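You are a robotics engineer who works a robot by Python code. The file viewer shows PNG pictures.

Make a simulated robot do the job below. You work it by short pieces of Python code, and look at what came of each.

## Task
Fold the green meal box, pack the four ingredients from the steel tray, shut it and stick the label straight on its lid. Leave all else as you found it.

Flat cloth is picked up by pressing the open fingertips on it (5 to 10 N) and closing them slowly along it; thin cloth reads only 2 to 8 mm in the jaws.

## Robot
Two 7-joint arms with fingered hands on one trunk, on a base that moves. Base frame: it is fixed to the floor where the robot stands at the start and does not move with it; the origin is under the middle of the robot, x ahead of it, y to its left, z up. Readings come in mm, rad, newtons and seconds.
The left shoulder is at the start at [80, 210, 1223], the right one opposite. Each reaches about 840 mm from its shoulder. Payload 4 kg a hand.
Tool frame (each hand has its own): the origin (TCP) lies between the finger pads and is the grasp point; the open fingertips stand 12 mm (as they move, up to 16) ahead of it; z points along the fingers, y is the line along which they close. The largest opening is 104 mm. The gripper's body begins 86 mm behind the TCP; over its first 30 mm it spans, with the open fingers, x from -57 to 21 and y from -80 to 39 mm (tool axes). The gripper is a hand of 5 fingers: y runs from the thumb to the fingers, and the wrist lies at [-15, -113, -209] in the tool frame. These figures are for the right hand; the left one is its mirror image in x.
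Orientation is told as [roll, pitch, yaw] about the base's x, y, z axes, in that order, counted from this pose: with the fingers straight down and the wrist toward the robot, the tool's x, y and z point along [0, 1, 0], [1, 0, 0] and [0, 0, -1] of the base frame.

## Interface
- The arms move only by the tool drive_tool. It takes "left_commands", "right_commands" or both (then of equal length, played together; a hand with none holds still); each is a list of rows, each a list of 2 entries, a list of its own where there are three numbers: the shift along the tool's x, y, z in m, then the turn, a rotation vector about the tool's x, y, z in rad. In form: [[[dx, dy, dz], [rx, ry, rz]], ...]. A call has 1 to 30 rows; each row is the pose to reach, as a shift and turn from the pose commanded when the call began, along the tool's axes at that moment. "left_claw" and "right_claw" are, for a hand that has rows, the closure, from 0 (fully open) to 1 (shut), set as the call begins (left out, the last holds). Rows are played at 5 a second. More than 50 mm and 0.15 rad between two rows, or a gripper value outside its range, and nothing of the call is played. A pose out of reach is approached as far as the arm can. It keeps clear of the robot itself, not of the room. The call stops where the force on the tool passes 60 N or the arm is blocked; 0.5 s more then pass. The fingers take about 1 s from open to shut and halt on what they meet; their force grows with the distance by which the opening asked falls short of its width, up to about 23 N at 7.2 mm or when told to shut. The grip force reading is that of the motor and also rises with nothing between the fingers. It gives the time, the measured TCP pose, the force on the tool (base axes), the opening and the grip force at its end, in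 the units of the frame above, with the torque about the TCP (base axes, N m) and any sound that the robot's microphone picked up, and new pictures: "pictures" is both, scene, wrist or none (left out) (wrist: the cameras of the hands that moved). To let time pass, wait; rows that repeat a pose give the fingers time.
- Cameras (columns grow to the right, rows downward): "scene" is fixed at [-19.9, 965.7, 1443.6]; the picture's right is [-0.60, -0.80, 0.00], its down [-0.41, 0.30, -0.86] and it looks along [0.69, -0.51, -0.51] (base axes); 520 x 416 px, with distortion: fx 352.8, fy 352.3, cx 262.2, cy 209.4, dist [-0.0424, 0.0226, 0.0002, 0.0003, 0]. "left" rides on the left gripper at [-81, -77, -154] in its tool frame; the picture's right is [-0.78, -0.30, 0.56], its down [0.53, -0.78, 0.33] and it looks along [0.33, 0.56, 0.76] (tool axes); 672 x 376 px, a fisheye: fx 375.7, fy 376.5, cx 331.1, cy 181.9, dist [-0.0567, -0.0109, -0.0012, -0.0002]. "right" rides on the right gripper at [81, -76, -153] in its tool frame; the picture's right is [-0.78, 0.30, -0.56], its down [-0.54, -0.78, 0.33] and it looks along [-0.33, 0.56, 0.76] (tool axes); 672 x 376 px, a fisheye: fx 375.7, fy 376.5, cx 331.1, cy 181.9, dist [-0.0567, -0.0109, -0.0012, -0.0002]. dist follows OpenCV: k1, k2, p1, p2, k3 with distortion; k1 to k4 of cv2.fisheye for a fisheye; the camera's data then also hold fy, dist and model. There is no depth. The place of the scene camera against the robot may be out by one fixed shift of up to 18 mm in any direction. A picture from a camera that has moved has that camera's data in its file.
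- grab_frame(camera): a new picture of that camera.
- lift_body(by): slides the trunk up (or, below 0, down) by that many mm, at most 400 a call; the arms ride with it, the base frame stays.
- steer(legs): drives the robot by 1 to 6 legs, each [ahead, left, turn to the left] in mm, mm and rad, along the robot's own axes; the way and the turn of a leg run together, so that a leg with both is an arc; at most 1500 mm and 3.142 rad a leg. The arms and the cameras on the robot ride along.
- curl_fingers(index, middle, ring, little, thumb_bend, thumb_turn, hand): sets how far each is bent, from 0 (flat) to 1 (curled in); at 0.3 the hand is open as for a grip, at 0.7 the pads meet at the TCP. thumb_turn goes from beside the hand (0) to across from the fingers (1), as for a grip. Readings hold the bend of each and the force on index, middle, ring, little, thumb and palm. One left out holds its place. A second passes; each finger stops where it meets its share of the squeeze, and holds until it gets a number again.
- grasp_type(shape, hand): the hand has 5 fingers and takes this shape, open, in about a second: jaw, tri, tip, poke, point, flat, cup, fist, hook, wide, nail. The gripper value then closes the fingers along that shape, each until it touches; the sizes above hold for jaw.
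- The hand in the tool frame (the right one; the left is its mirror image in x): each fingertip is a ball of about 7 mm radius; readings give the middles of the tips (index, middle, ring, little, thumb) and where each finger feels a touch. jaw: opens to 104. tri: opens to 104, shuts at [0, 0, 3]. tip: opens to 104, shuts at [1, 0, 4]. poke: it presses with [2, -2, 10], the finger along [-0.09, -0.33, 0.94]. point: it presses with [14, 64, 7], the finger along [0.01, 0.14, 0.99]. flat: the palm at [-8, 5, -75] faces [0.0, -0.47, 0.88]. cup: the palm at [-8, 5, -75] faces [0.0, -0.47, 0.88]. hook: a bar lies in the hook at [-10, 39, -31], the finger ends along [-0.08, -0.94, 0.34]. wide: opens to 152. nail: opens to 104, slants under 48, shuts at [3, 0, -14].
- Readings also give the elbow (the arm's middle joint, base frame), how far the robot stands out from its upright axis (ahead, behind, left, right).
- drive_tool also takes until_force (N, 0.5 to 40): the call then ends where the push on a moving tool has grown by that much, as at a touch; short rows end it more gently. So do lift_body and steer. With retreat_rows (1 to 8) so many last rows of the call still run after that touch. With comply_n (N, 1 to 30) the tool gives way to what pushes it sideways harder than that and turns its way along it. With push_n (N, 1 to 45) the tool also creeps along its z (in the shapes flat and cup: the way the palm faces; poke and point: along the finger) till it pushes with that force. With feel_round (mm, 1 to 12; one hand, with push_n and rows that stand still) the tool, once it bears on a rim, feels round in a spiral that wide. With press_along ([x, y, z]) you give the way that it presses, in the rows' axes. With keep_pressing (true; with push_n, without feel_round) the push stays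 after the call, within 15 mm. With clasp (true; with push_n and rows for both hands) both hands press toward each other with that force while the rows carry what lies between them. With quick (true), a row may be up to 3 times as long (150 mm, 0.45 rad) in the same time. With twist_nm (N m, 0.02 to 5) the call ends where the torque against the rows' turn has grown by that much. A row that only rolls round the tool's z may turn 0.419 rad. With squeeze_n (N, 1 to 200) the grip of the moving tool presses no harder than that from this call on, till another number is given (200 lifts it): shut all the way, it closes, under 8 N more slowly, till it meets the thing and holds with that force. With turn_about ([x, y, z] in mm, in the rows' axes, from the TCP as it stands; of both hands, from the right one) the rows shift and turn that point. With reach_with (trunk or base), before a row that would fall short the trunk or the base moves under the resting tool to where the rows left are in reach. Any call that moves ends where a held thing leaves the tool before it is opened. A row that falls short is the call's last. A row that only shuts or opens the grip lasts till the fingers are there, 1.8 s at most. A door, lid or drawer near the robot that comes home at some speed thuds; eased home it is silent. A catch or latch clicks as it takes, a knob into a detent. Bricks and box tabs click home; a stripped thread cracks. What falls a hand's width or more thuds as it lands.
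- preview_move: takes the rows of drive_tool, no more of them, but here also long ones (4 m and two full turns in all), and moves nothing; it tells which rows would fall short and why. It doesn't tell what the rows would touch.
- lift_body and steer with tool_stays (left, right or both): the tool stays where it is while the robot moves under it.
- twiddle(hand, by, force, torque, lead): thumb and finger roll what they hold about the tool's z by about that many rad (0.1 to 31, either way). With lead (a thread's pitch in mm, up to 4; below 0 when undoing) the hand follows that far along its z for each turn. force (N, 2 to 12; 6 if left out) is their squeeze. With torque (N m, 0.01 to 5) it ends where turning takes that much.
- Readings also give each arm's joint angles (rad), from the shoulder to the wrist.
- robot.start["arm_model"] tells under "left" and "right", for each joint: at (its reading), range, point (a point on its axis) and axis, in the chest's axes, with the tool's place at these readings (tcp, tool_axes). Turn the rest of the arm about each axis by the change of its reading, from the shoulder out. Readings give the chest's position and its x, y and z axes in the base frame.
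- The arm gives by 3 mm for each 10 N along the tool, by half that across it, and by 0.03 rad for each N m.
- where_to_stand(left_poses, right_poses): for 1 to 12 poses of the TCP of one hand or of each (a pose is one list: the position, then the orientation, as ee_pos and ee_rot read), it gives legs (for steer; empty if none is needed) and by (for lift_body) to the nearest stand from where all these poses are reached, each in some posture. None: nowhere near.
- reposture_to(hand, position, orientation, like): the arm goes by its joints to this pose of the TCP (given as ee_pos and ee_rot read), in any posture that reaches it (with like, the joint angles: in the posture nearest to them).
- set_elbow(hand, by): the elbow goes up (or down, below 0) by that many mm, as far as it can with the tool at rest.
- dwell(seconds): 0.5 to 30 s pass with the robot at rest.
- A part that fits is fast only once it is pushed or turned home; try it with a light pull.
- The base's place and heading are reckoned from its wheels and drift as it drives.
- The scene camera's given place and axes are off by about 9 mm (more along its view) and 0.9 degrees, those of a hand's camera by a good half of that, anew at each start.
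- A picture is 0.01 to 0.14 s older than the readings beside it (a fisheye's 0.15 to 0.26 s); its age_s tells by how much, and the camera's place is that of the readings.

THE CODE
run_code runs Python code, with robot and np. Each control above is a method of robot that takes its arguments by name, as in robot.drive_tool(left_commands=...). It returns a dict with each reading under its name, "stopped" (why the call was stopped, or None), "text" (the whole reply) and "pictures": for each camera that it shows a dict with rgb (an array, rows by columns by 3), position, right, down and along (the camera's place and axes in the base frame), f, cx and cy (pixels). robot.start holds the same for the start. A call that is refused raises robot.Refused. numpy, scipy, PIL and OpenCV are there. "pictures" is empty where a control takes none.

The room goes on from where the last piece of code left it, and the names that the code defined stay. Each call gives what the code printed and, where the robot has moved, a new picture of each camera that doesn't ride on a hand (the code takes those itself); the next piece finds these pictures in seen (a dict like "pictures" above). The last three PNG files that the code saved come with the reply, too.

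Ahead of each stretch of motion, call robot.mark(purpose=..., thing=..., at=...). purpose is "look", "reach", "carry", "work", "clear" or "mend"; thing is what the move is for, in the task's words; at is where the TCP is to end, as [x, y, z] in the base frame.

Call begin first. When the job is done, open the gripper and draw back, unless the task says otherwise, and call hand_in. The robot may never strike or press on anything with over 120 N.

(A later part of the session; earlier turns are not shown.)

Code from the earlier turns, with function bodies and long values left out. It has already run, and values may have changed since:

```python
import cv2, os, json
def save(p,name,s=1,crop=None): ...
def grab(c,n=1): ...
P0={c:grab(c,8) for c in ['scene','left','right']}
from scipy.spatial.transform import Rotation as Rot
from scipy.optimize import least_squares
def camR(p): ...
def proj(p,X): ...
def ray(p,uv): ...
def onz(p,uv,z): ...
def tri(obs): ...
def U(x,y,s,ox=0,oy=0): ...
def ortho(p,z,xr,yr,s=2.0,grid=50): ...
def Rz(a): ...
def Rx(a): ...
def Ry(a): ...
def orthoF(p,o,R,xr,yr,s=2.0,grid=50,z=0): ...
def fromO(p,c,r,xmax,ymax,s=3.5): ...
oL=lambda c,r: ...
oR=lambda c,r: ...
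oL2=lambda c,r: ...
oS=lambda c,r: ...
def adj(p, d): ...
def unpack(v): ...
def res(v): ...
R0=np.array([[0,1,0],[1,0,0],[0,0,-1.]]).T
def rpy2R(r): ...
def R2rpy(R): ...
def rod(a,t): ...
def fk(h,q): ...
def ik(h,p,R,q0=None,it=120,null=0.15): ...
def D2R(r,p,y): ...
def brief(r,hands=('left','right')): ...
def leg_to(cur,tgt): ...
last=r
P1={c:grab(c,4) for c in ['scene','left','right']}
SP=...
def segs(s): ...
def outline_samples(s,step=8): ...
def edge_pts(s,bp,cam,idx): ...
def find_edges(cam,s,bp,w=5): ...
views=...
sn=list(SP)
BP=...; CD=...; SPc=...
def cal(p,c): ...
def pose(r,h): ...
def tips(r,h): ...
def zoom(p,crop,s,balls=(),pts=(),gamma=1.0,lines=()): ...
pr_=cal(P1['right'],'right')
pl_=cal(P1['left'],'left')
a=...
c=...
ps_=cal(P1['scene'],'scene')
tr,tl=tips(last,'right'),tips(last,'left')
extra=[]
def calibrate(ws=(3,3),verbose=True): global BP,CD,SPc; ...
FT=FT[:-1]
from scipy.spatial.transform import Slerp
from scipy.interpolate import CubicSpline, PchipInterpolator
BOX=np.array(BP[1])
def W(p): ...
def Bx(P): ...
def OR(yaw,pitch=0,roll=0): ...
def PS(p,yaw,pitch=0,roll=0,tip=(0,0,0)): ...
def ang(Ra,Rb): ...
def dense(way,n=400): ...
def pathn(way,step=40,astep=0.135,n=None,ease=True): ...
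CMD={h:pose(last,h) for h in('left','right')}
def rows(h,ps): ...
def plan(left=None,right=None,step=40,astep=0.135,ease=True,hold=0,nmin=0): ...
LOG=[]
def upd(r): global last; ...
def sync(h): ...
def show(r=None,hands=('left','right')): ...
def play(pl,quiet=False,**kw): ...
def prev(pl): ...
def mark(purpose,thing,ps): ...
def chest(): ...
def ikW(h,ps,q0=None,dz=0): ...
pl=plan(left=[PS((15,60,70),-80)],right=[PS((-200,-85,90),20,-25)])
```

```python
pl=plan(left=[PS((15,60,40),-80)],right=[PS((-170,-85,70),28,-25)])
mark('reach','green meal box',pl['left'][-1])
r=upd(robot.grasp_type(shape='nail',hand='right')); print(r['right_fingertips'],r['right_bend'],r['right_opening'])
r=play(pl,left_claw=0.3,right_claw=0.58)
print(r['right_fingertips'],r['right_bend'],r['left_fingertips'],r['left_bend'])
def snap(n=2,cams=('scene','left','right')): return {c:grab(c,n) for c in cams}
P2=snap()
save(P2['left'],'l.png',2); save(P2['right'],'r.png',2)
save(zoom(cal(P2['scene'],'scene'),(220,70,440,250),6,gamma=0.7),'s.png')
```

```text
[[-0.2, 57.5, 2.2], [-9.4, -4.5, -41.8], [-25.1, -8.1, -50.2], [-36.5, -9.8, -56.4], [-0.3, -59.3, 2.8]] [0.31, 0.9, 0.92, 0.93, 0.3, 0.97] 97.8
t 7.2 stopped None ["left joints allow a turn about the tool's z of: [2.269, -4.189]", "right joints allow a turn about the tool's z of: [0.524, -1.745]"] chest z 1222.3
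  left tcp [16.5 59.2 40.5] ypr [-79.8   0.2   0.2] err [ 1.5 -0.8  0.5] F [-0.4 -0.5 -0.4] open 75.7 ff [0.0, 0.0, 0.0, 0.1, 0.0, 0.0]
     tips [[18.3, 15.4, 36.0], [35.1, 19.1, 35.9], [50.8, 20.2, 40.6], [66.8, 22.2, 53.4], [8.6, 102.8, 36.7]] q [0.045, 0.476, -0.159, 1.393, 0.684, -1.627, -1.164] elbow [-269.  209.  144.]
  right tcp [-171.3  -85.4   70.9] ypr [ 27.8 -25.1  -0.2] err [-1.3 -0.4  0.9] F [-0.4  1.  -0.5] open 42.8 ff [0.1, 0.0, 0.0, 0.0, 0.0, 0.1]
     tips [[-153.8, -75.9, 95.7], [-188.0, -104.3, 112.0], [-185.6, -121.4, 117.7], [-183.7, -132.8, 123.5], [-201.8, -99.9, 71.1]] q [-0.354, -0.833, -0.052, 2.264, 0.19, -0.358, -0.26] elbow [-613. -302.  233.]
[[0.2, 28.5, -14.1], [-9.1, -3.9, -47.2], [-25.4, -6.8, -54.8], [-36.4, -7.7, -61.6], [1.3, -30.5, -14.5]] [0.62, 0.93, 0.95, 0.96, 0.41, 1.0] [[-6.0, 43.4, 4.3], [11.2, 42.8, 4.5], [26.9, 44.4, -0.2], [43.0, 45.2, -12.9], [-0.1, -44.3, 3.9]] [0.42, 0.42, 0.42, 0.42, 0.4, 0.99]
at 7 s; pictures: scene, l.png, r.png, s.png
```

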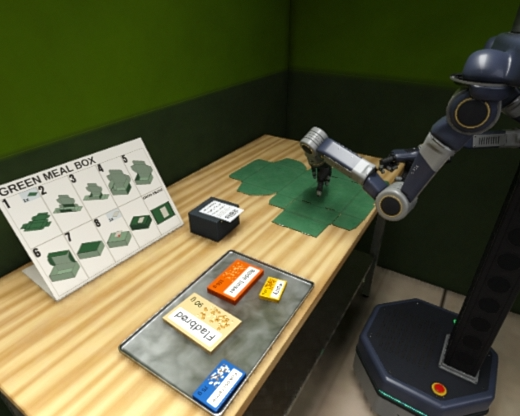

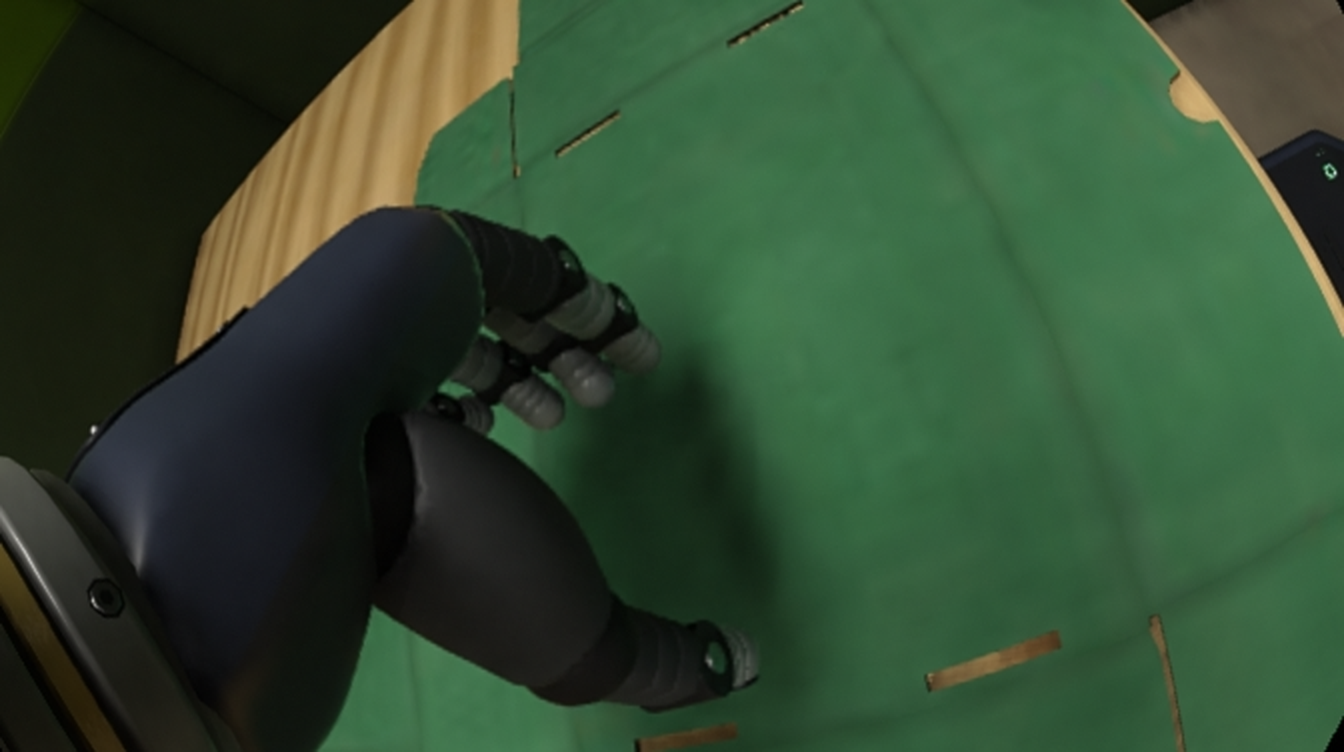

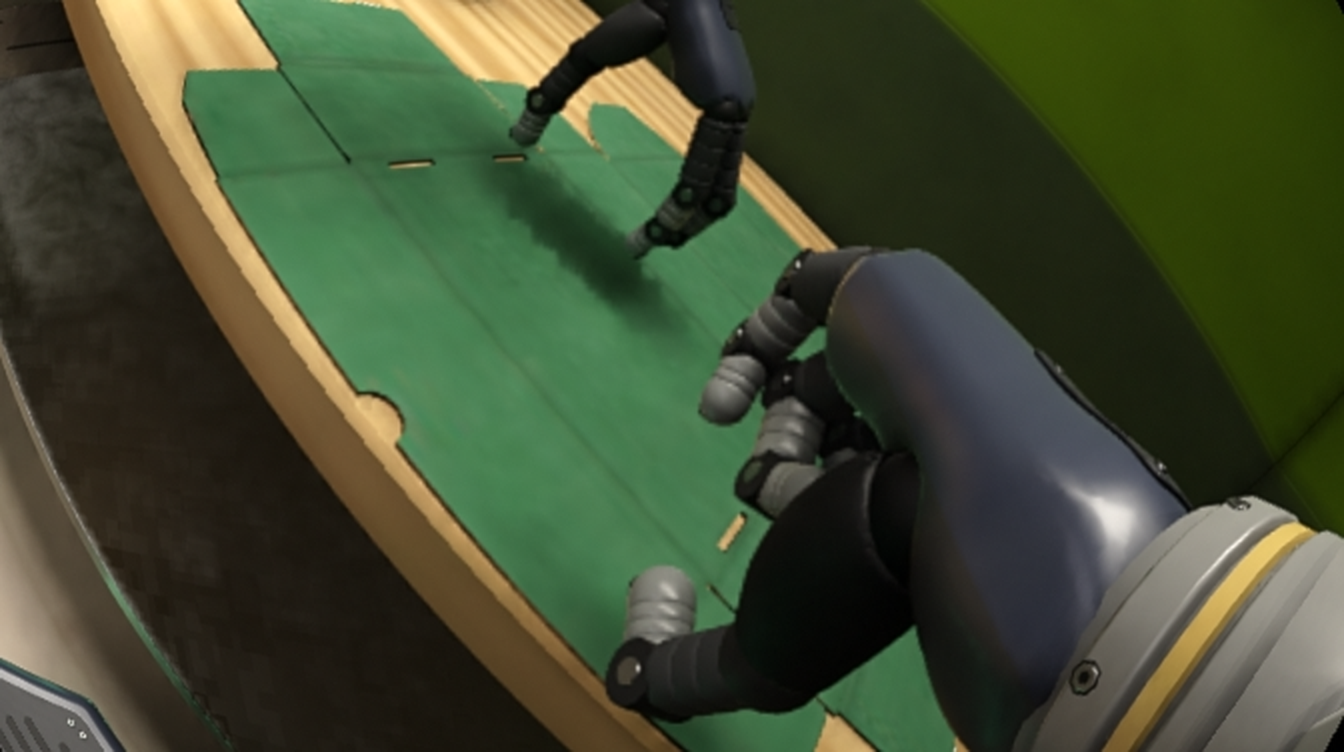

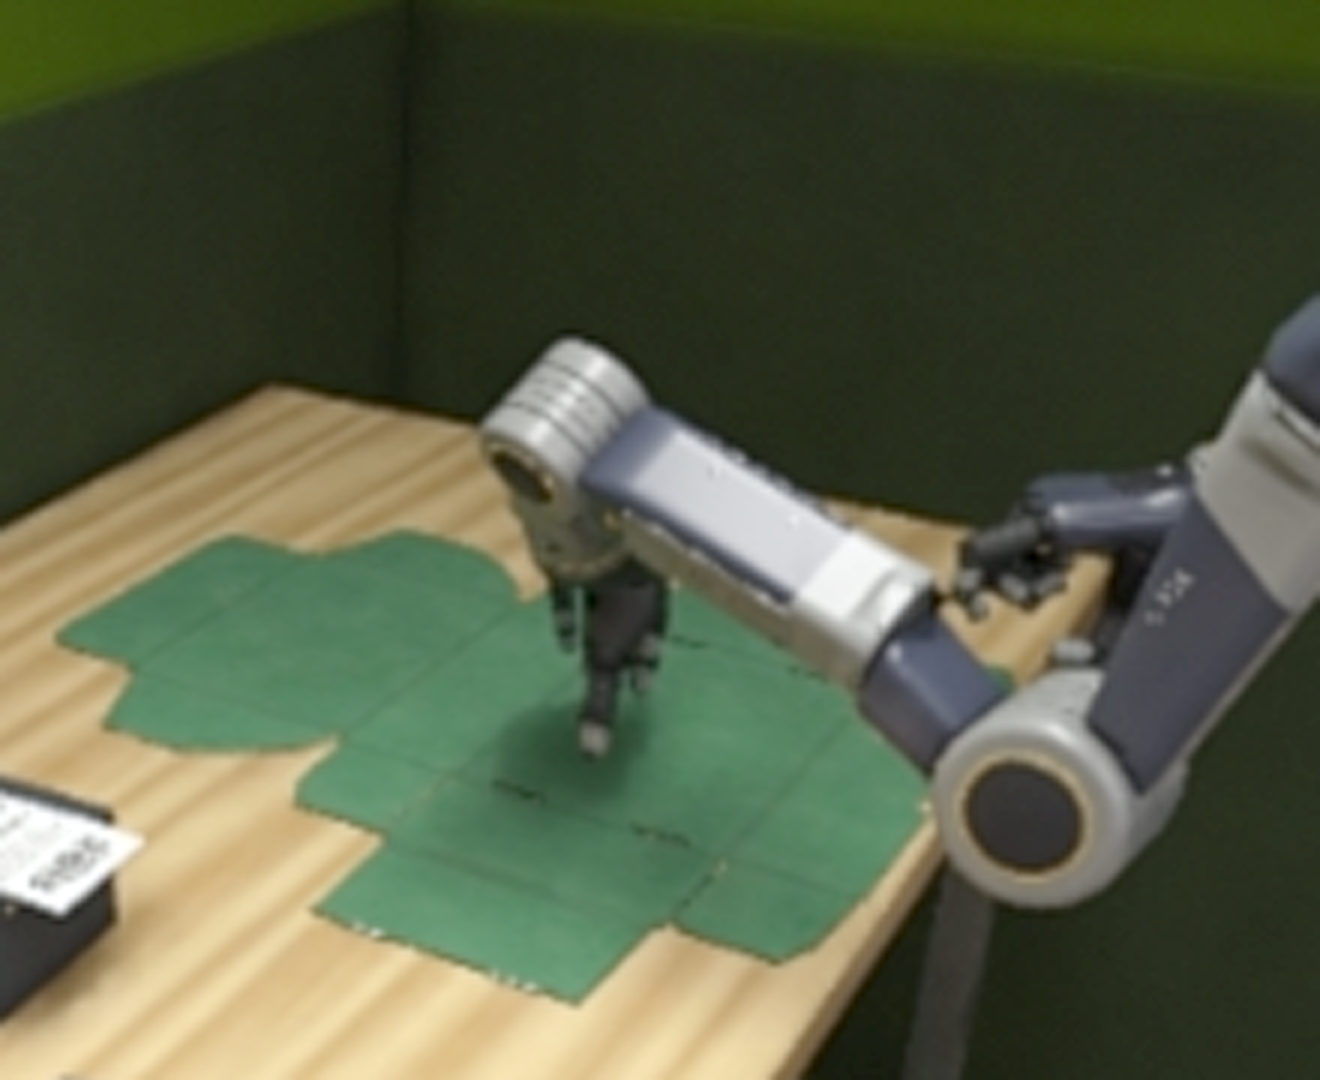

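```python
views+= [('left',P2['left'],1),('right',P2['right'],1)]
pr_=cal(P2['right'],'right'); pl_=cal(P2['left'],'left')
a=np.hstack([zoom(pr_,(320,120,440,230),7,tips(last,'right'),gamma=0.6),zoom(pr_,(285,266,405,376),7,tips(last,'right'),gamma=0.6)])
c=np.hstack([zoom(pl_,(240,115,360,225),7,tips(last,'left'),gamma=0.6),zoom(pl_,(280,266,400,376),7,tips(last,'left'),gamma=0.6)])
save(np.vstack([a,c]),'l.png')
save(zoom(pr_,(230,0,400,150),9,tips(last,'left'),gamma=0.6),'r.png')
def tool_ortho(p,ps,x=0,yr=(-110,110),zr=(-130,30),s=6):
    Yg,Zg=np.meshgrid(np.arange(*yr,1/s),np.arange(*zr,1/s)); Wd=np.stack([np.full_like(Yg,x),Yg,Zg],-1)@ps[1].T+ps[0]
    uv=proj(p,Wd).astype(np.float32); im=cv2.remap(p['rgb'],uv[...,0],uv[...,1],cv2.INTER_CUBIC); im=np.ascontiguousarray((255*(im/255.)**0.6).astype(np.uint8))
    for y in range(yr[0],yr[1],10):
        cv2.putText(im,str(y),((y-yr[0])*s,12),0,0.4,(255,255,0),1)
        for z in range(zr[0],zr[1],10): cv2.drawMarker(im,((y-yr[0])*s,(z-zr[0])*s),(255,0,255),cv2.MARKER_CROSS,5,1); cv2.putText(im,str(z),(0,(z-zr[0])*s),0,0.4,(255,255,0),1)
    return im
save(tool_ortho(pr_,pose(last,'left'),x=-3),'s.png')
```

```text
at 7 s; pictures: l.png, r.png, s.png
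```

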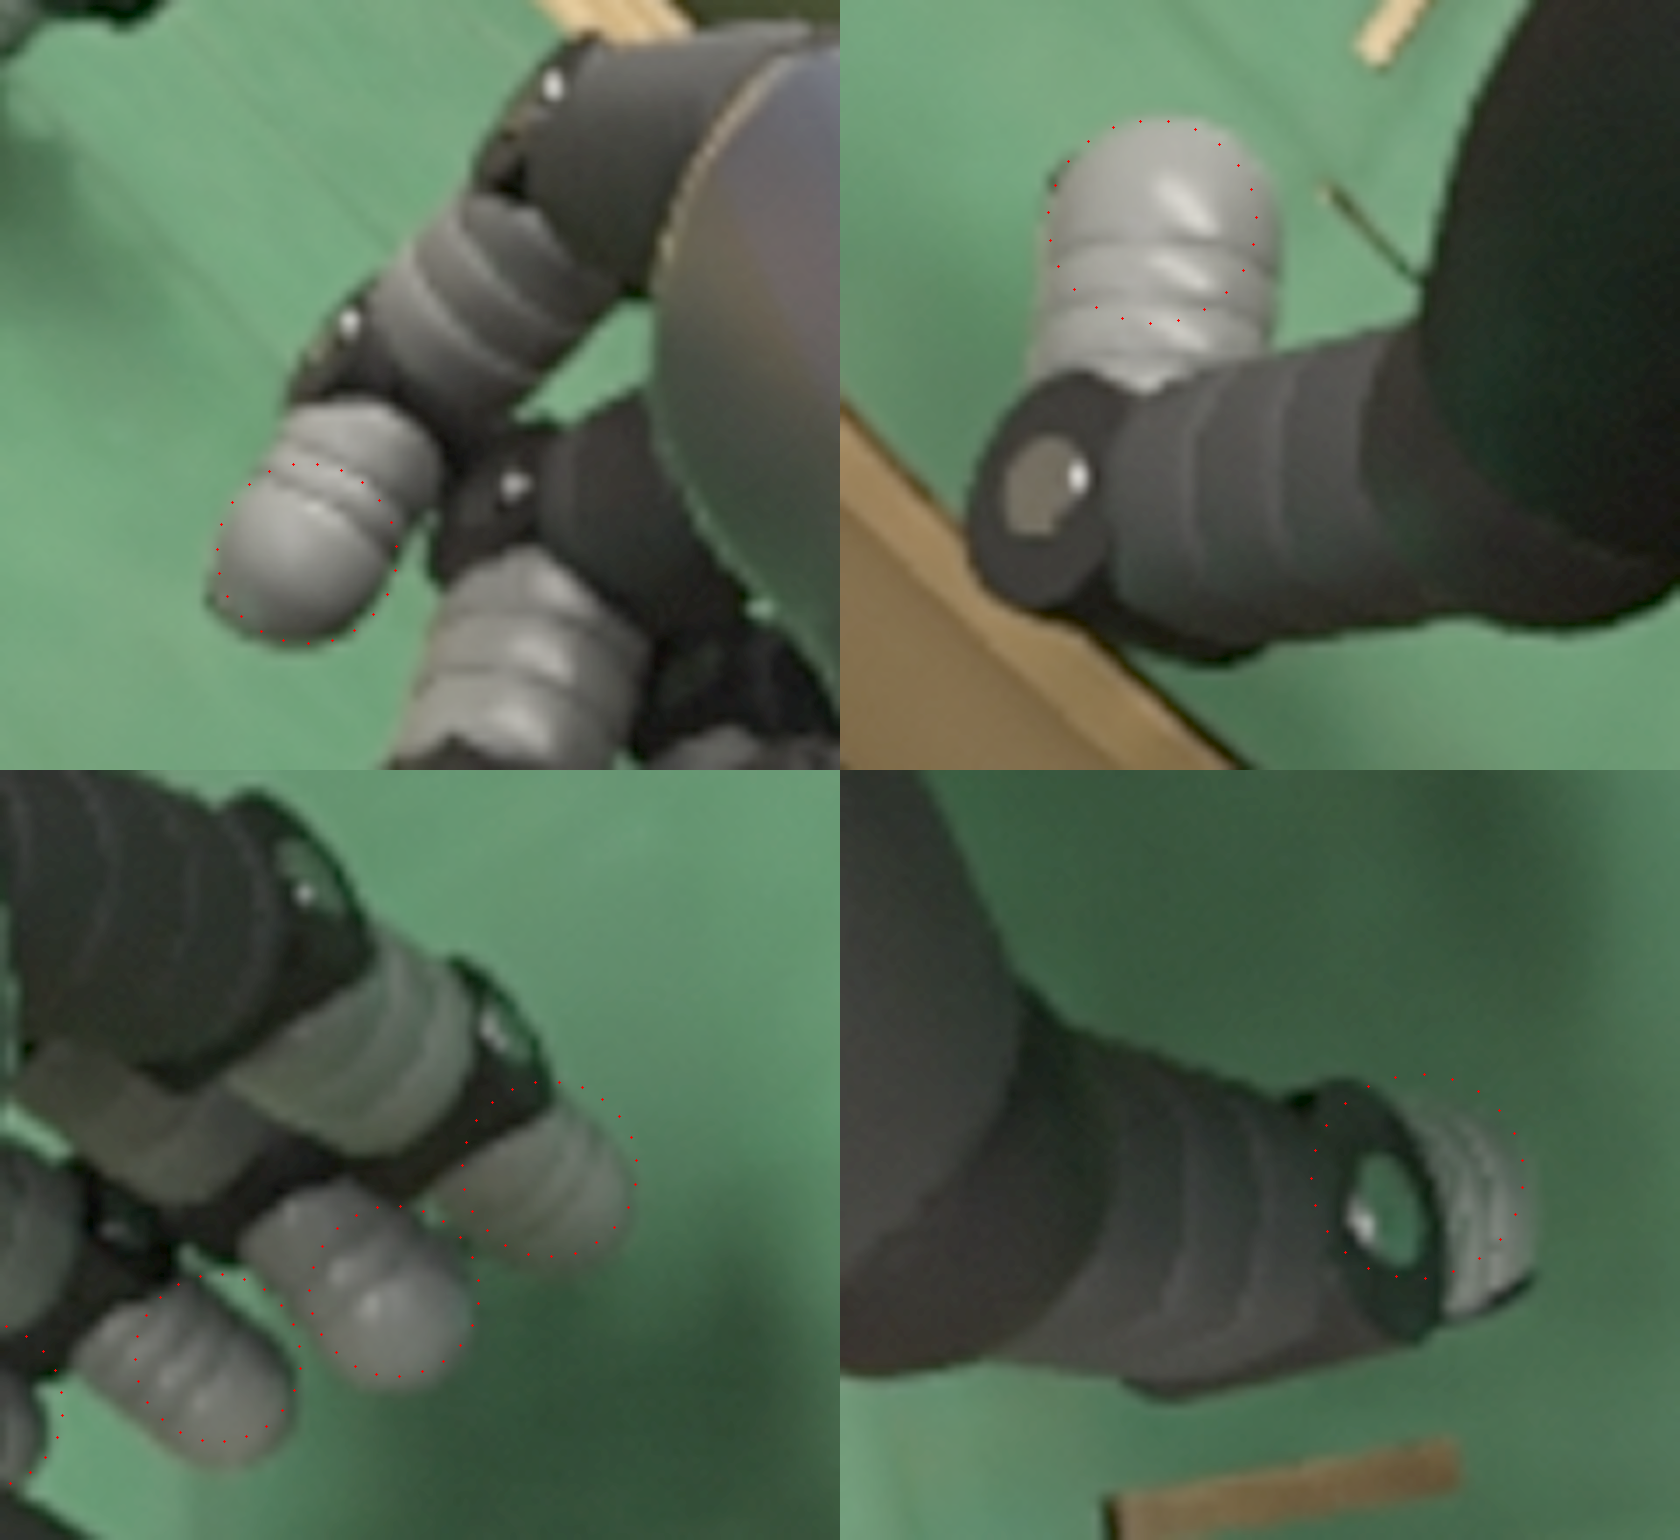

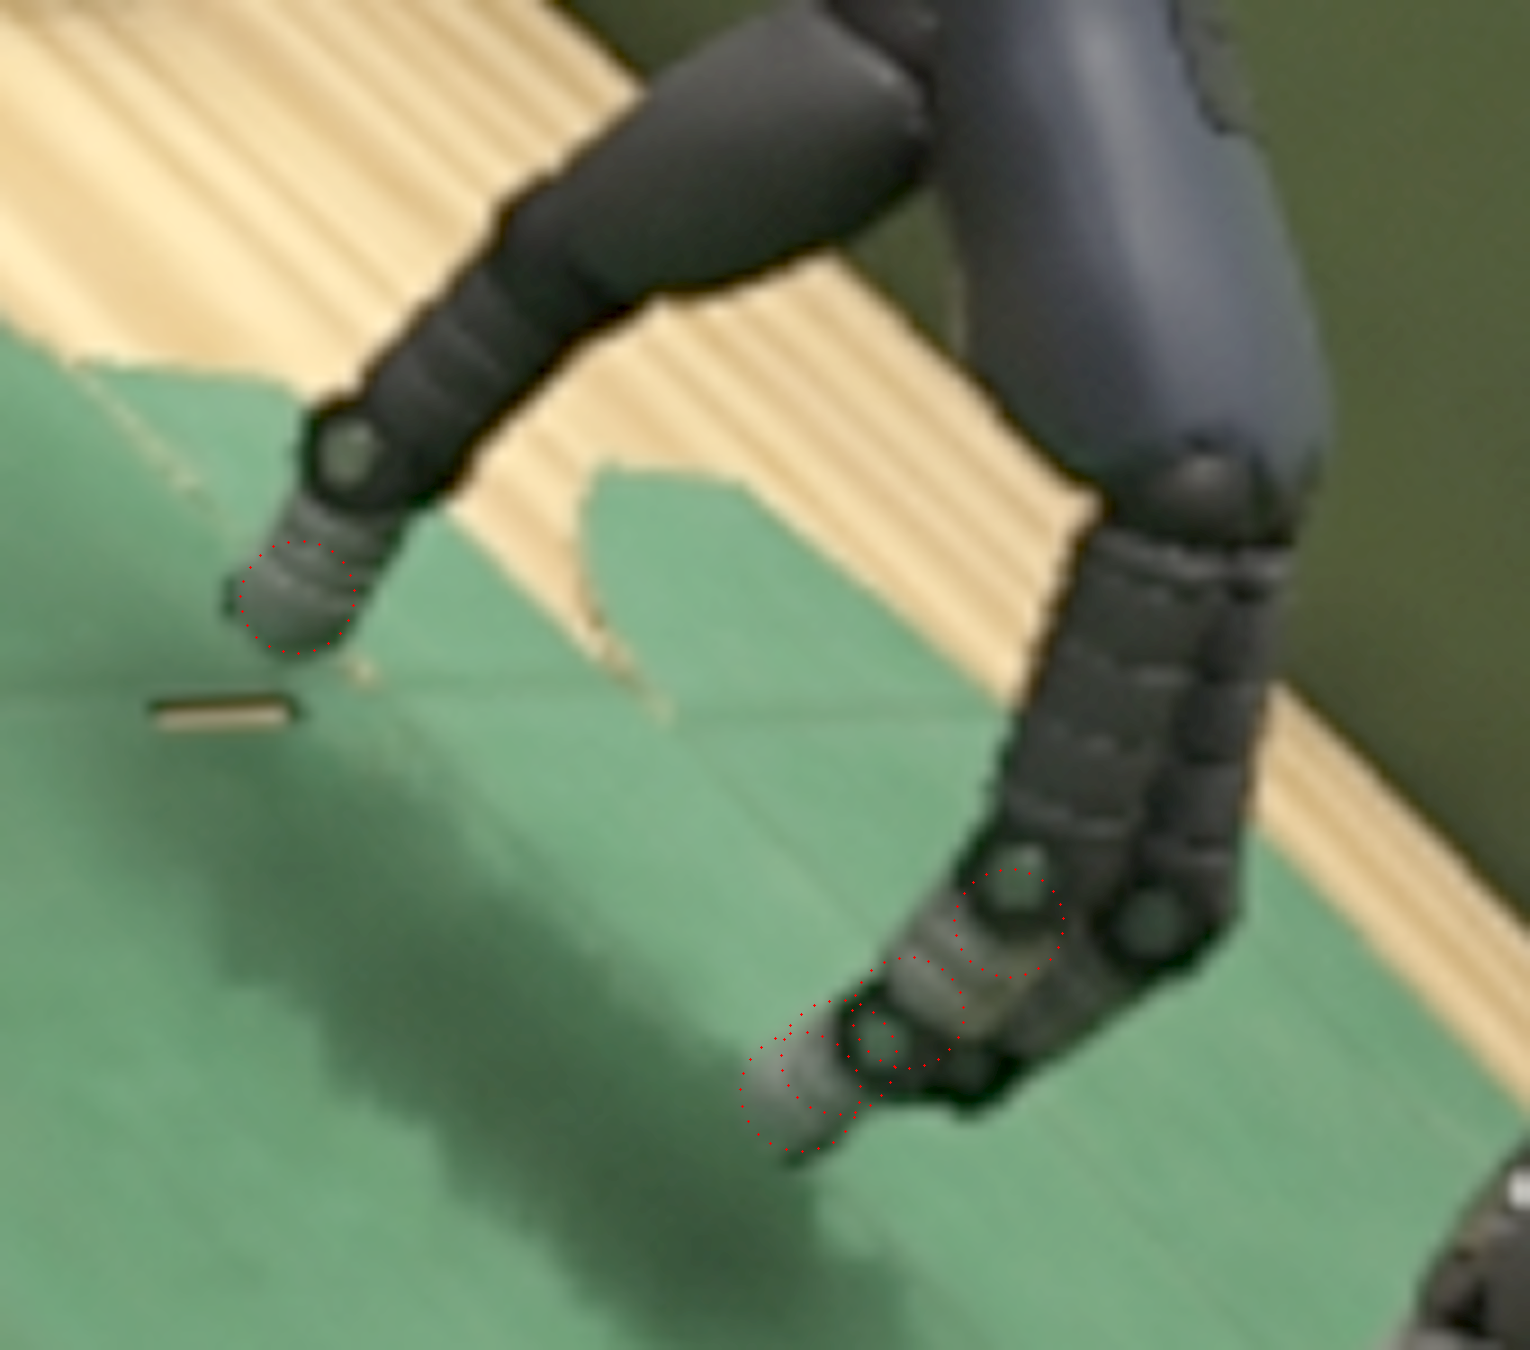

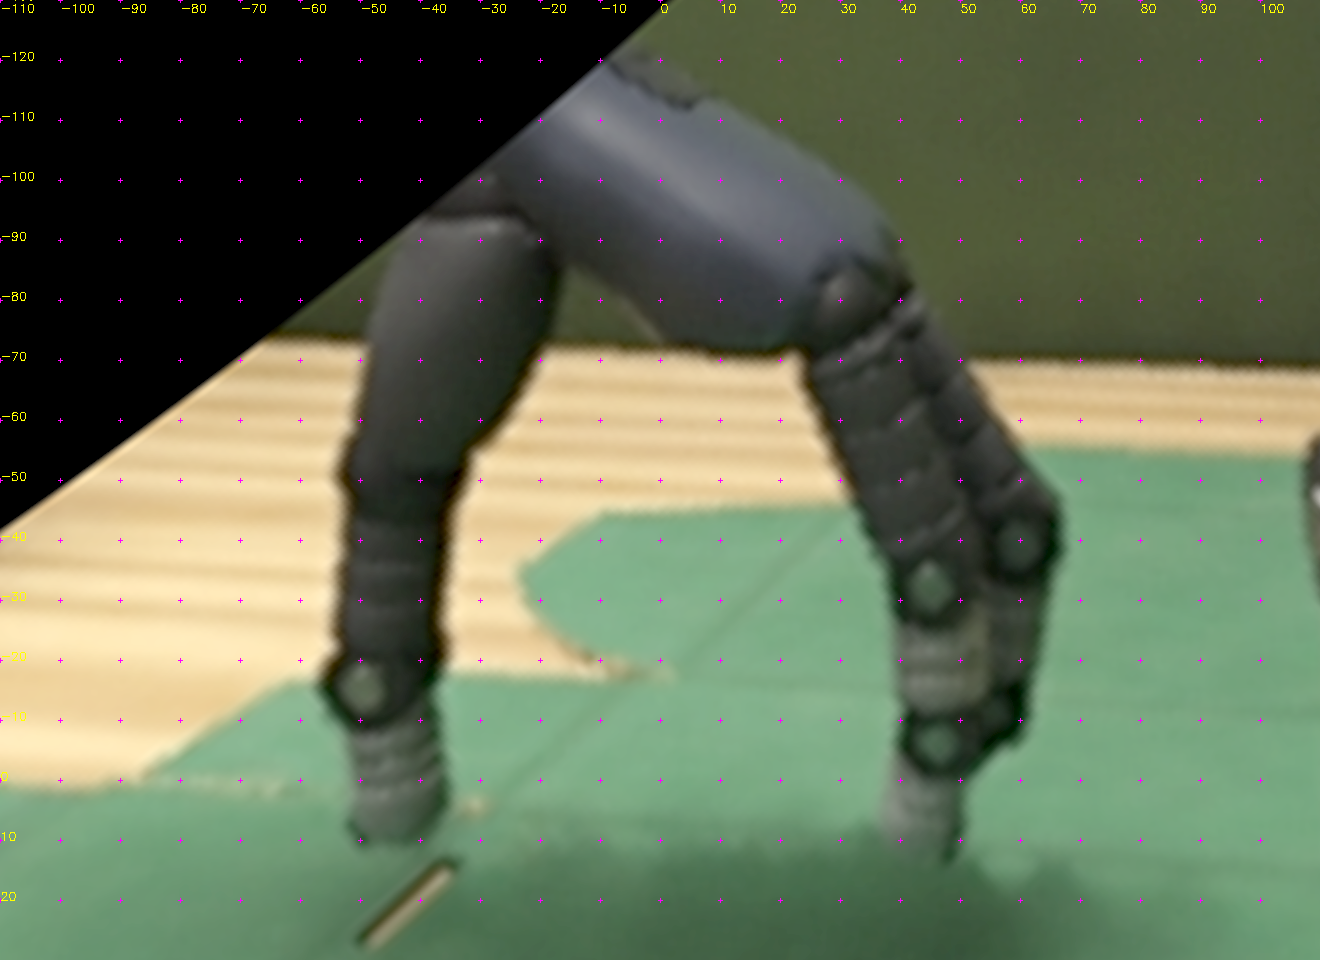

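```python
def on_toolx(p,ps,uv,x):
    o_=ps[1].T@(p['position']-ps[0]); d=ps[1].T@ray(p,uv); return o_+d*(x-o_[0])/d[0]
psr=pose(last,'right')
print('thumb IP',on_toolx(pr_,psr,U(200,487,7,285,266),10),'tip',on_toolx(pr_,psr,U(322,228,7,285,266),1.3),'nail corner',on_toolx(pr_,psr,U(215,172,7,285,266),6))
print('index DIP',on_toolx(pr_,psr,U(333,338,7,320,120),8),'PIP',on_toolx(pr_,psr,U(535,105,7,320,120),9),'nail',on_toolx(pr_,psr,U(207,600,7,320,120),4.5))
pl=plan(left=[PS((15,60,8),-80)],step=6,ease=False)
mark('reach','green meal box',pl['left'][-1])
r=play(pl,until_force=5)
print(r['text'])
```

```text
thumb IP [ 10.   -53.56 -27.55] tip [  1.3  -31.12 -16.06] nail corner [  6.   -28.21  -7.73]
index DIP [  8.    41.4  -21.53] PIP [  9.    54.07 -42.2 ] nail [ 4.5  23.06 -9.07]
t 9.2 stopped stopped in row 6 (left hand): the force on the tool changed by as much as was asked; the commanded pose now lies on the row's line, as far along as the tool got ["left joints allow a turn about the tool's z of: [2.094, -4.189]", "stopped in row 6 (left hand): the force on the tool changed by as much as was asked; the commanded pose now lies on the row's line, as far along as the tool got"] chest z 1222.2
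  left tcp [16.6 59.2 13.2] ypr [-79.7   0.1   0.3] err [0. 0. 0.] F [0.1 0.1 0.5] open 61.7 ff [0.6, 0.0, 0.0, 0.0, 0.0, 0.0]
     tips [[17.0, 20.5, 9.2], [35.1, 21.1, 8.9], [51.1, 20.3, 13.5], [67.0, 22.4, 26.3], [10.9, 92.6, 9.9]] q [0.047, 0.45, -0.161, 1.335, 0.681, -1.562, -1.216] elbow [-275.  205.  142.]
     left_touch [[-9.3, 40.9, 11.4], None, None, None, None]
time_s: 9.2
left_ee_pos: [733.4, 98.4, 814.5]
left_ee_rot: [0.005, 0.001, -1.069]
left_force: [0.1, 0.1, 0.5]
left_wrist_torque: [-0.04, 0.0, 0.0]
left_opening: 61.7
left_grasp_force: 8.9
left_shape: jaw
left_bend: [0.46, 0.44, 0.42, 0.42, 0.46, 1.0]
left_finger forces: [0.6, 0.0, 0.0, 0.0, 0.0, 0.0]
left_fingertips: [[-6.6, 38.1, 3.9], [11.3, 40.8, 4.3], [26.9, 44.4, -0.2], [43.0, 45.2, -12.9], [0.3, -33.9, 3.3]]
left_touch: [[-9.3, 40.9, 11.4], -, -, -, -]
left_joint angles: [0.047, 0.45, -0.161, 1.335, 0.681, -1.562, -1.216]
left_elbow: [410.2, 144.5, 943.0]
right_ee_pos: [600.6, -97.8, 871.1]
right_ee_rot: [-0.003, -0.438, 0.806]
right_force: [0.2, 0.6, 0.7]
right_wrist_torque: [0.02, 0.0, -0.01]
right_opening: 42.8
right_grasp_force: 0.0
right_shape: nail
right_bend: [0.62, 0.93, 0.95, 0.96, 0.41, 1.0]
right_finger forces: [0.1, 0.1, 0.1, 0.1, 0.0, 0.1]
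right_fingertips: [[0.2, 28.5, -14.1], [-9.1, -3.9, -47.2], [-25.4, -6.8, -54.8], [-36.4, -7.7, -61.6], [1.3, -30.5, -14.5]]
right_joint angles: [-0.353, -0.829, -0.056, 2.262, 0.187, -0.36, -0.26]
right_elbow: [250.0, -443.7, 1033.9]
left joints allow a turn about the tool's z of: [2.094, -4.189]
trunk travel left (down, up): [-598.0, 242.0]
robot x, y, heading: [293.0, -120.3, 0.324]
stands out: [553.0, 270.0, 277.0, 355.0]
chest position: [291.9, -121.5, 1222.2]
chest axes: [[0.9499, 0.3126, -0.0013], [-0.3126, 0.9499, 0.0003], [0.0013, 0.0001, 1.0]]
stopped in row 6 (left hand): the force on the tool changed by as much as was asked; the commanded pose now lies on the row's line, as far along as the tool got
at 9 s; pictures: scene
```

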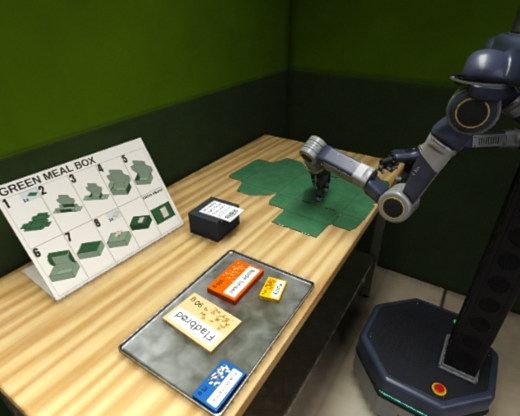

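```python
FT+=[('right',P2['right'],tips(LOG[1],'right')[0],U(303,555,7,320,120),0.8),('right',P2['right'],tips(LOG[1],'right')[4],U(322,228,7,285,266),1.0),
('left',P2['left'],tips(LOG[1],'left')[0],U(545,412,7,240,115),0.8),('left',P2['left'],tips(LOG[1],'left')[1],U(390,535,7,240,115),0.8),('left',P2['left'],tips(LOG[1],'left')[2],U(215,618,7,240,115),0.8),
('right',P2['right'],tips(LOG[1],'left')[4],U(295,598,9,230,0),0.7),('right',P2['right'],tips(LOG[1],'left')[0],U(797,1095,9,230,0),0.7)]
extra.append((803.1,0.4)); calibrate((3,3))
BOX=np.array(BP[1]); BOX[2]=800.2; BOX0=BOX.copy()
p,R=CMD['left']; tg=(p+Rz(BOX[3])@np.array([-25,0,0]),R)
pl=plan(left=[tg],step=8); pl['left']=[CMD['left']]*3+pl['left']
mark('work','green meal box',tg)
r=play(pl,push_n=7,keep_pressing=True); print(r['text'].split('right_ee_pos')[0])
P3=snap()
save(P3['left'],'l.png',2); save(P3['right'],'r.png',2)
```

```text
[81, 88, 52, 71, 129, 25, 97] 0.6497901048315919
{'xf': 169.4, 'yr': 112.9, 'xe2': 163.1, 'ye2': 182.7, 'xe1': 151.6, 'ye': 206.5, 'xc': 90.3, 'xo': 87.0, 'yo': 211.5, 'xi': 82.4, 'yi': 298.0, 'xs1': 27.2, 'xs2': 64.8, 'ys1': 118.5, 'ys2': 124.0, 'xk': 168.0, 'xd': 307.1, 'xd0': 250.0, 'yd': 190.2, 'xd1': 331.6, 'yl': 117.5, 'yt': 111.6, 'xt': 341.0, 'xt1': 417.3, 't': 2.7}
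[array([740.19,  38.92, 803.3 ,   0.32]), array([737.21,  36.94, 803.3 ,   0.32])] [18.46 18.41]
sd [0.28 0.36 0.5  0.   0.3  0.34 0.  ]
left [1.45 4.05 5.04] [ 0.09 -0.1   0.46]
right [ -0.75  -2.32 -13.68] [-0.16 -0.3  -0.27]
scene [ 8.85 12.1   1.81] [-0.58  0.8   0.91]
[[0.3, 0.5], [-0.2, 0.0], [-0.3, 1.5], [1.9, 0.5], [-1.3, 1.9], [-0.1, -1.6], [-0.4, 1.8], [-1.6, 3.2], [0.7, 0.8], [1.0, 0.8], [0.6, 0.5], [-1.5, 0.2], [0.2, -0.4], [0.1, -0.6], [-0.1, -2.8], [0.1, -0.1], [0.3, -0.2]]
t 11.3 stopped None ["left joints allow a turn about the tool's z of: [2.443, -4.363]"] chest z 1222.3
  left tcp [-8.5 59.2 13.2] ypr [-79.7  -0.1   0.6] err [0. 0. 0.] F [2.2 0.9 6.1] open 72.0 ff [1.5, 2.8, 0.0, 0.1, 2.6, 0.0]
     tips [[-6.2, 15.2, 9.3], [10.3, 18.9, 11.0], [26.0, 20.3, 13.7], [41.8, 22.4, 26.6], [-13.7, 101.8, 10.4]] q [0.054, 0.37, -0.162, 1.436, 0.672, -1.574, -1.206] elbow [-301.  212.  137.]
     left_touch [[-10.5, 46.4, 10.8], [6.4, 42.3, 11.5], None, None, [-2.3, -47.4, 10.9]]
time_s: 11.3
left_ee_pos: [710.5, 90.4, 813.4]
left_ee_rot: [0.01, -0.001, -1.069]
left_force: [1.8, 1.5, 6.1]
left_still pressing with: 7
left_wrist_torque: [-0.06, -0.08, 0.03]
left_opening: 72.0
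left_grasp_force: 0.3
left_shape: jaw
left_bend: [0.42, 0.43, 0.42, 0.42, 0.42, 1.0]
left_finger forces: [1.5, 2.8, 0.0, 0.1, 2.6, 0.0]
left_fingertips: [[-5.7, 43.7, 3.9], [11.2, 43.0, 2.4], [26.9, 44.4, -0.2], [43.0, 45.2, -12.9], [2.5, -42.9, 2.8]]
left_touch: [[-10.5, 46.4, 10.8], [6.4, 42.3, 11.5], -, -, [-2.3, -47.4, 10.9]]
left_joint angles: [0.054, 0.37, -0.162, 1.436, 0.672, -1.574, -1.206]
left_elbow: [384.9, 142.7, 936.9]
at 11 s; pictures: scene, l.png, r.png
```

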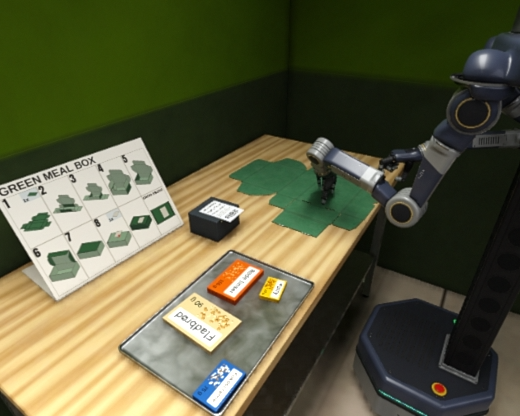

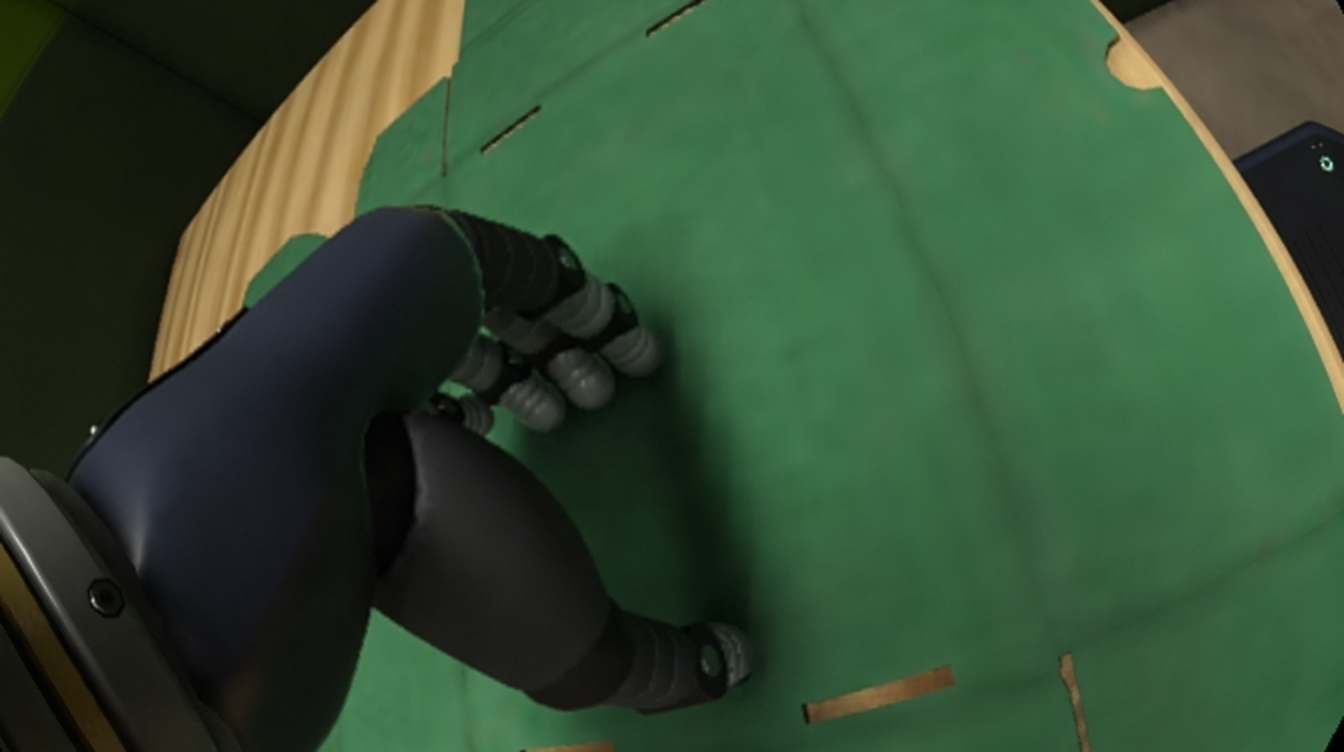

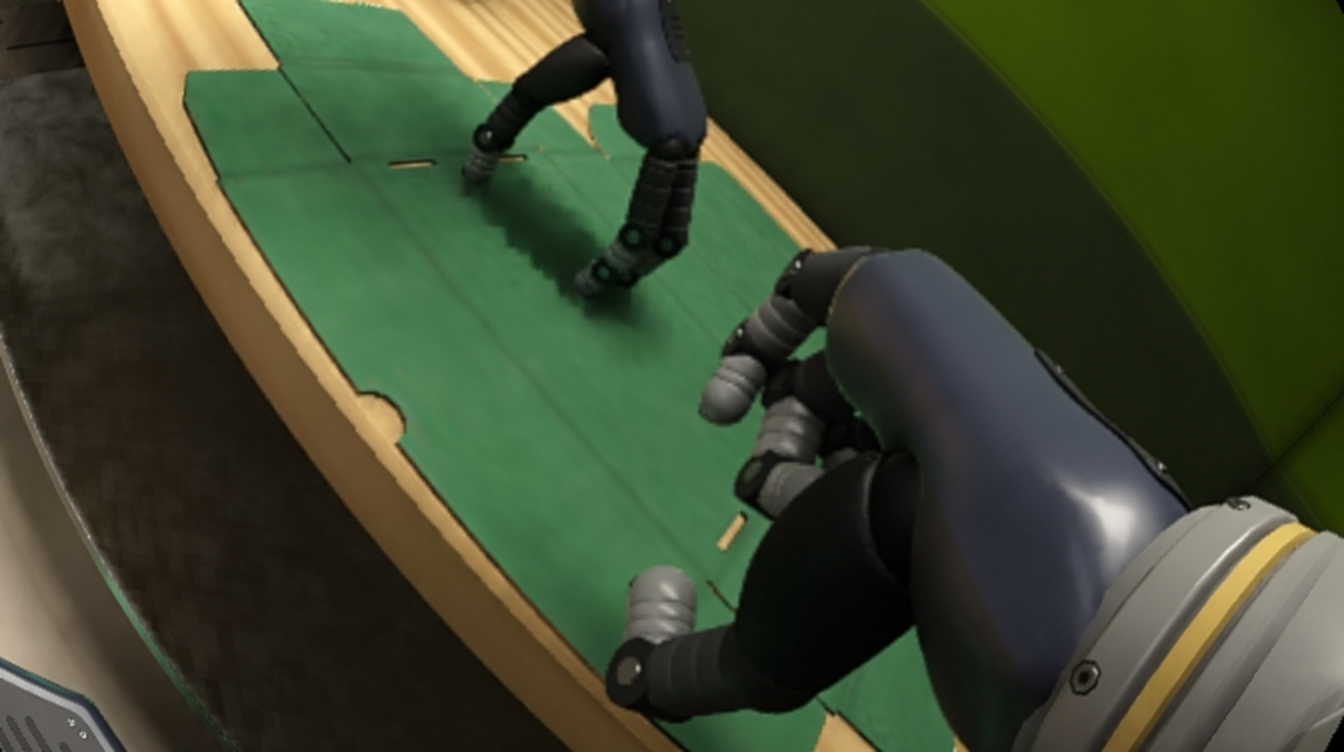

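```python
def orthoB(p,c,xr,yr,s,z=3,grid=10): return orthoF(cal(p,c),BOX[:3],Rz(BOX[3]),xr,yr,s,grid,z)
a=orthoB(P0['right'],'right',(-200,-140),(-215,10),6,z=0)
pp=cal(P0['right'],'right'); a=orthoF(pp,np.r_[BP[0][:2],800.2],Rz(BP[0][3]),(-200,-140),(-215,35),6,10,0)
c=orthoB(P3['right'],'right',(-200,-140),(-215,35),6,z=0)
d=orthoB(P3['left'],'left',(-200,-140),(-115,135),6,z=0)
save(np.vstack([a,c,d]),'r.png')
```

```text
at 11 s; pictures: r.png
```

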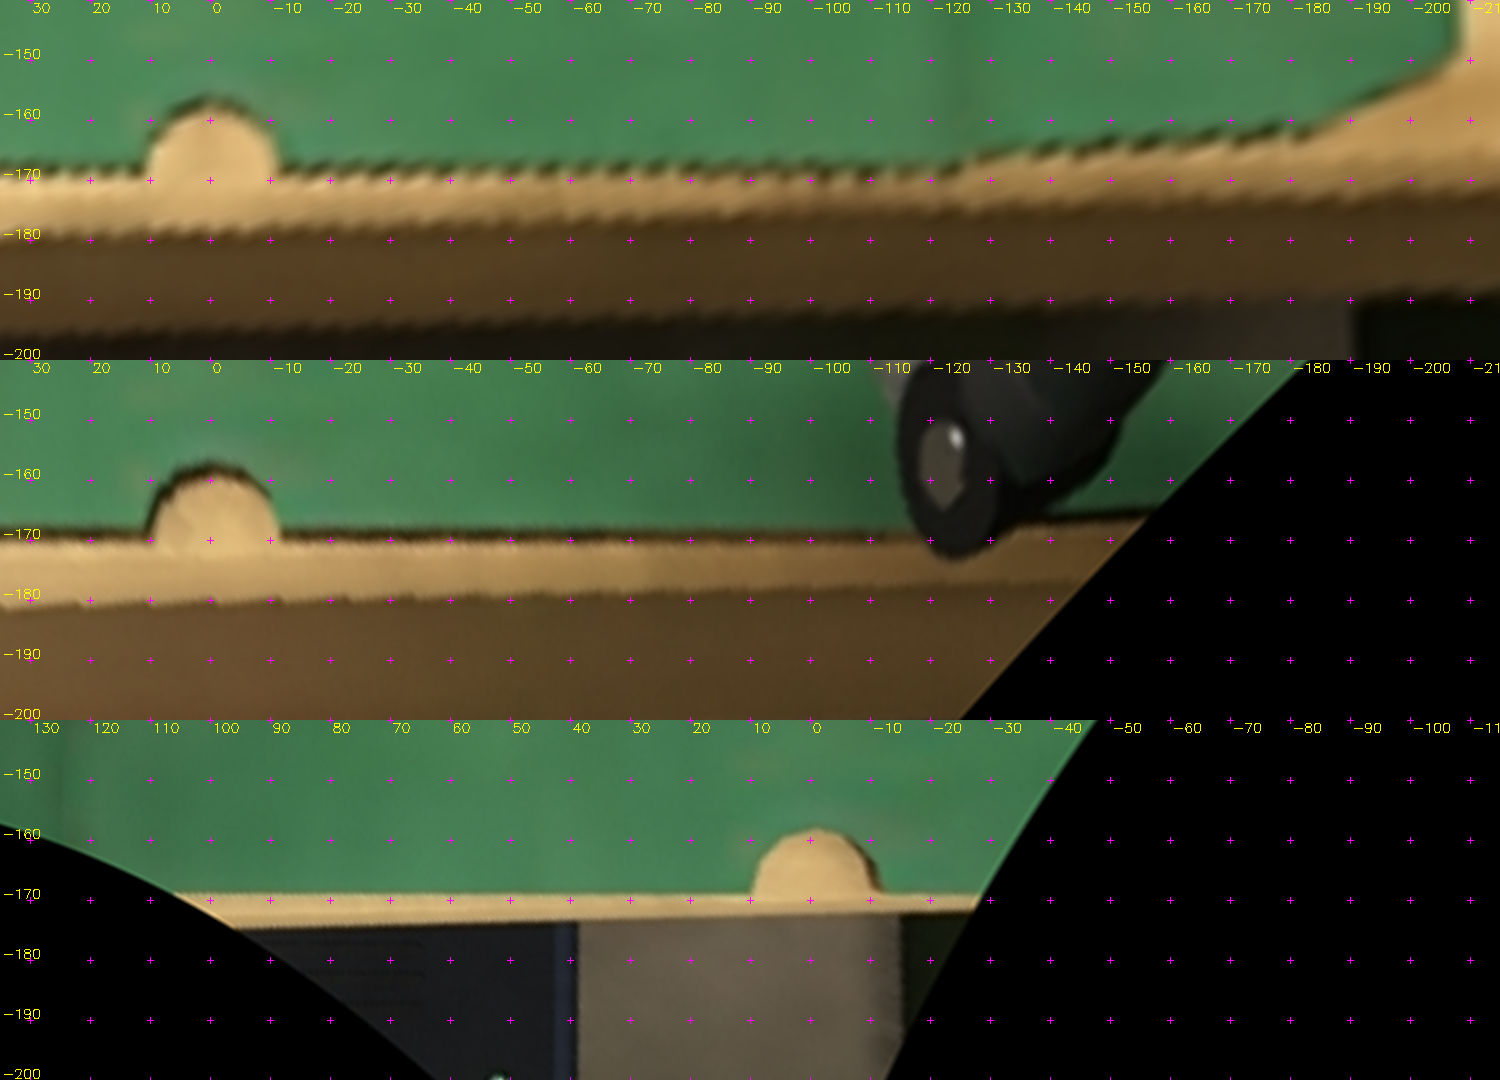

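```python
TH=np.array([1.3,-30.5,-14.5])
sync('right')
pl=plan(right=[PS((-200,-112,25),26,-29,tip=TH),PS((-188,-110,5.5),25,-30,tip=TH)],step=25)
prev(pl)
mark('reach','green meal box front wall',pl['right'][-1])
r=play(pl)
```

```text
4 rows: every row is in reach
t 12.6 stopped None ["right joints allow a turn about the tool's z of: [0.524, -1.047]"] chest z 1222.3
  right tcp [-156.6  -97.7    9.4] ypr [ 25.1 -29.9   0.1] err [ 0.4 -0.7  1.2] F [-0.1 -0.4 -0.6] open 42.8 ff [0.0, 0.1, 0.0, 0.1, 0.0, 0.0]
     tips [[-140.6, -90.0, 35.8], [-177.0, -117.4, 48.4], [-175.8, -134.9, 53.5], [-174.8, -146.6, 58.9], [-187.6, -110.8, 6.8]] q [-0.459, -0.777, 0.026, 1.981, 0.264, -0.037, -0.246] elbow [-597. -318.  223.]
at 13 s; pictures: scene
```

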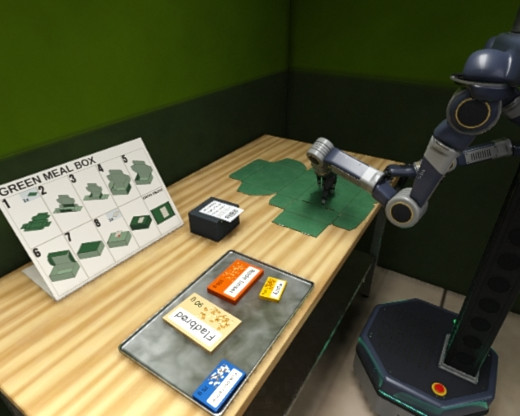

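```python
def rel(h,d,base=None):
    p,R=base or CMD[h]; return (p+Rz(BOX[3])@np.array(d,float),R)
def touches(h,r=None):
    r=r or last; p,R=pose(r,h); out=[]
    t=r.get(h+'_touch')
    if t and h+'_touch' in r['text']:
        for i,x in enumerate(t):
            if x is not None: out.append((i,Bx(p+R@np.array(x)).round(1).tolist(),'off',((np.array(x)-r[h+'_fingertips'][i])@R.T@Rz(BOX[3])).round(1).tolist()))
    print('   touches',h,out)
pl={'right':[rel('right',(3,0,-1.3)),rel('right',(7,0,-1.3)),rel('right',(10,0,-1.3)),rel('right',(11.5,0,-1.3))]}
mark('work','green meal box front wall',pl['right'][-1])
r=play(pl); touches('right'); show(r,['left'])
P4=snap(cams=('right','left'))
save(zoom(cal(P4['right'],'right'),(240,230,400,376),8,tips(last,'right'),gamma=0.6),'r.png')
```

```text
t 13.7 stopped None ["right joints allow a turn about the tool's z of: [0.524, -1.047]"] chest z 1223.1
  right tcp [-147.9  -97.4    8. ] ypr [ 25.  -29.7   0.1] err [-2.4 -0.5  1.1] F [-5.2 -1.   4.3] open 43.1 ff [0.1, 0.0, 0.0, 0.1, 6.8, 0.0]
     tips [[-131.8, -89.7, 34.4], [-168.2, -117.1, 47.1], [-167.0, -134.5, 52.2], [-166.1, -146.2, 57.6], [-180.7, -110.0, 6.5]] q [-0.461, -0.744, 0.038, 1.972, 0.265, -0.07, -0.243] elbow [-589. -313.  214.]
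     right_touch [None, None, None, None, [-2.6, -28.0, -7.7]]
   touches right [(4, [-172.2, -111.7, 0.8], 'off', [8.4, -1.7, -5.7])]
t 13.7 stopped None ["right joints allow a turn about the tool's z of: [0.524, -1.047]"] chest z 1223.1
  left tcp [-8.3 60.8 15. ] ypr [-79.6  -0.1   0.5] err [0.1 1.6 1.8] F [3.2 0.3 5.1] open 71.5 ff [1.8, 2.6, 0.1, 0.0, 1.6, 0.0]
     tips [[-6.0, 16.8, 11.1], [10.5, 20.5, 12.7], [26.1, 22.0, 15.5], [42.0, 24.1, 28.3], [-15.3, 103.2, 12.7]] q [0.054, 0.368, -0.162, 1.436, 0.672, -1.574, -1.206] elbow [-301.  212.  137.]
     left_touch [[-9.5, 47.1, 11.1], [8.1, 43.6, 10.7], None, None, [-1.9, -48.7, 10.7]]
at 14 s; pictures: scene, r.png
```

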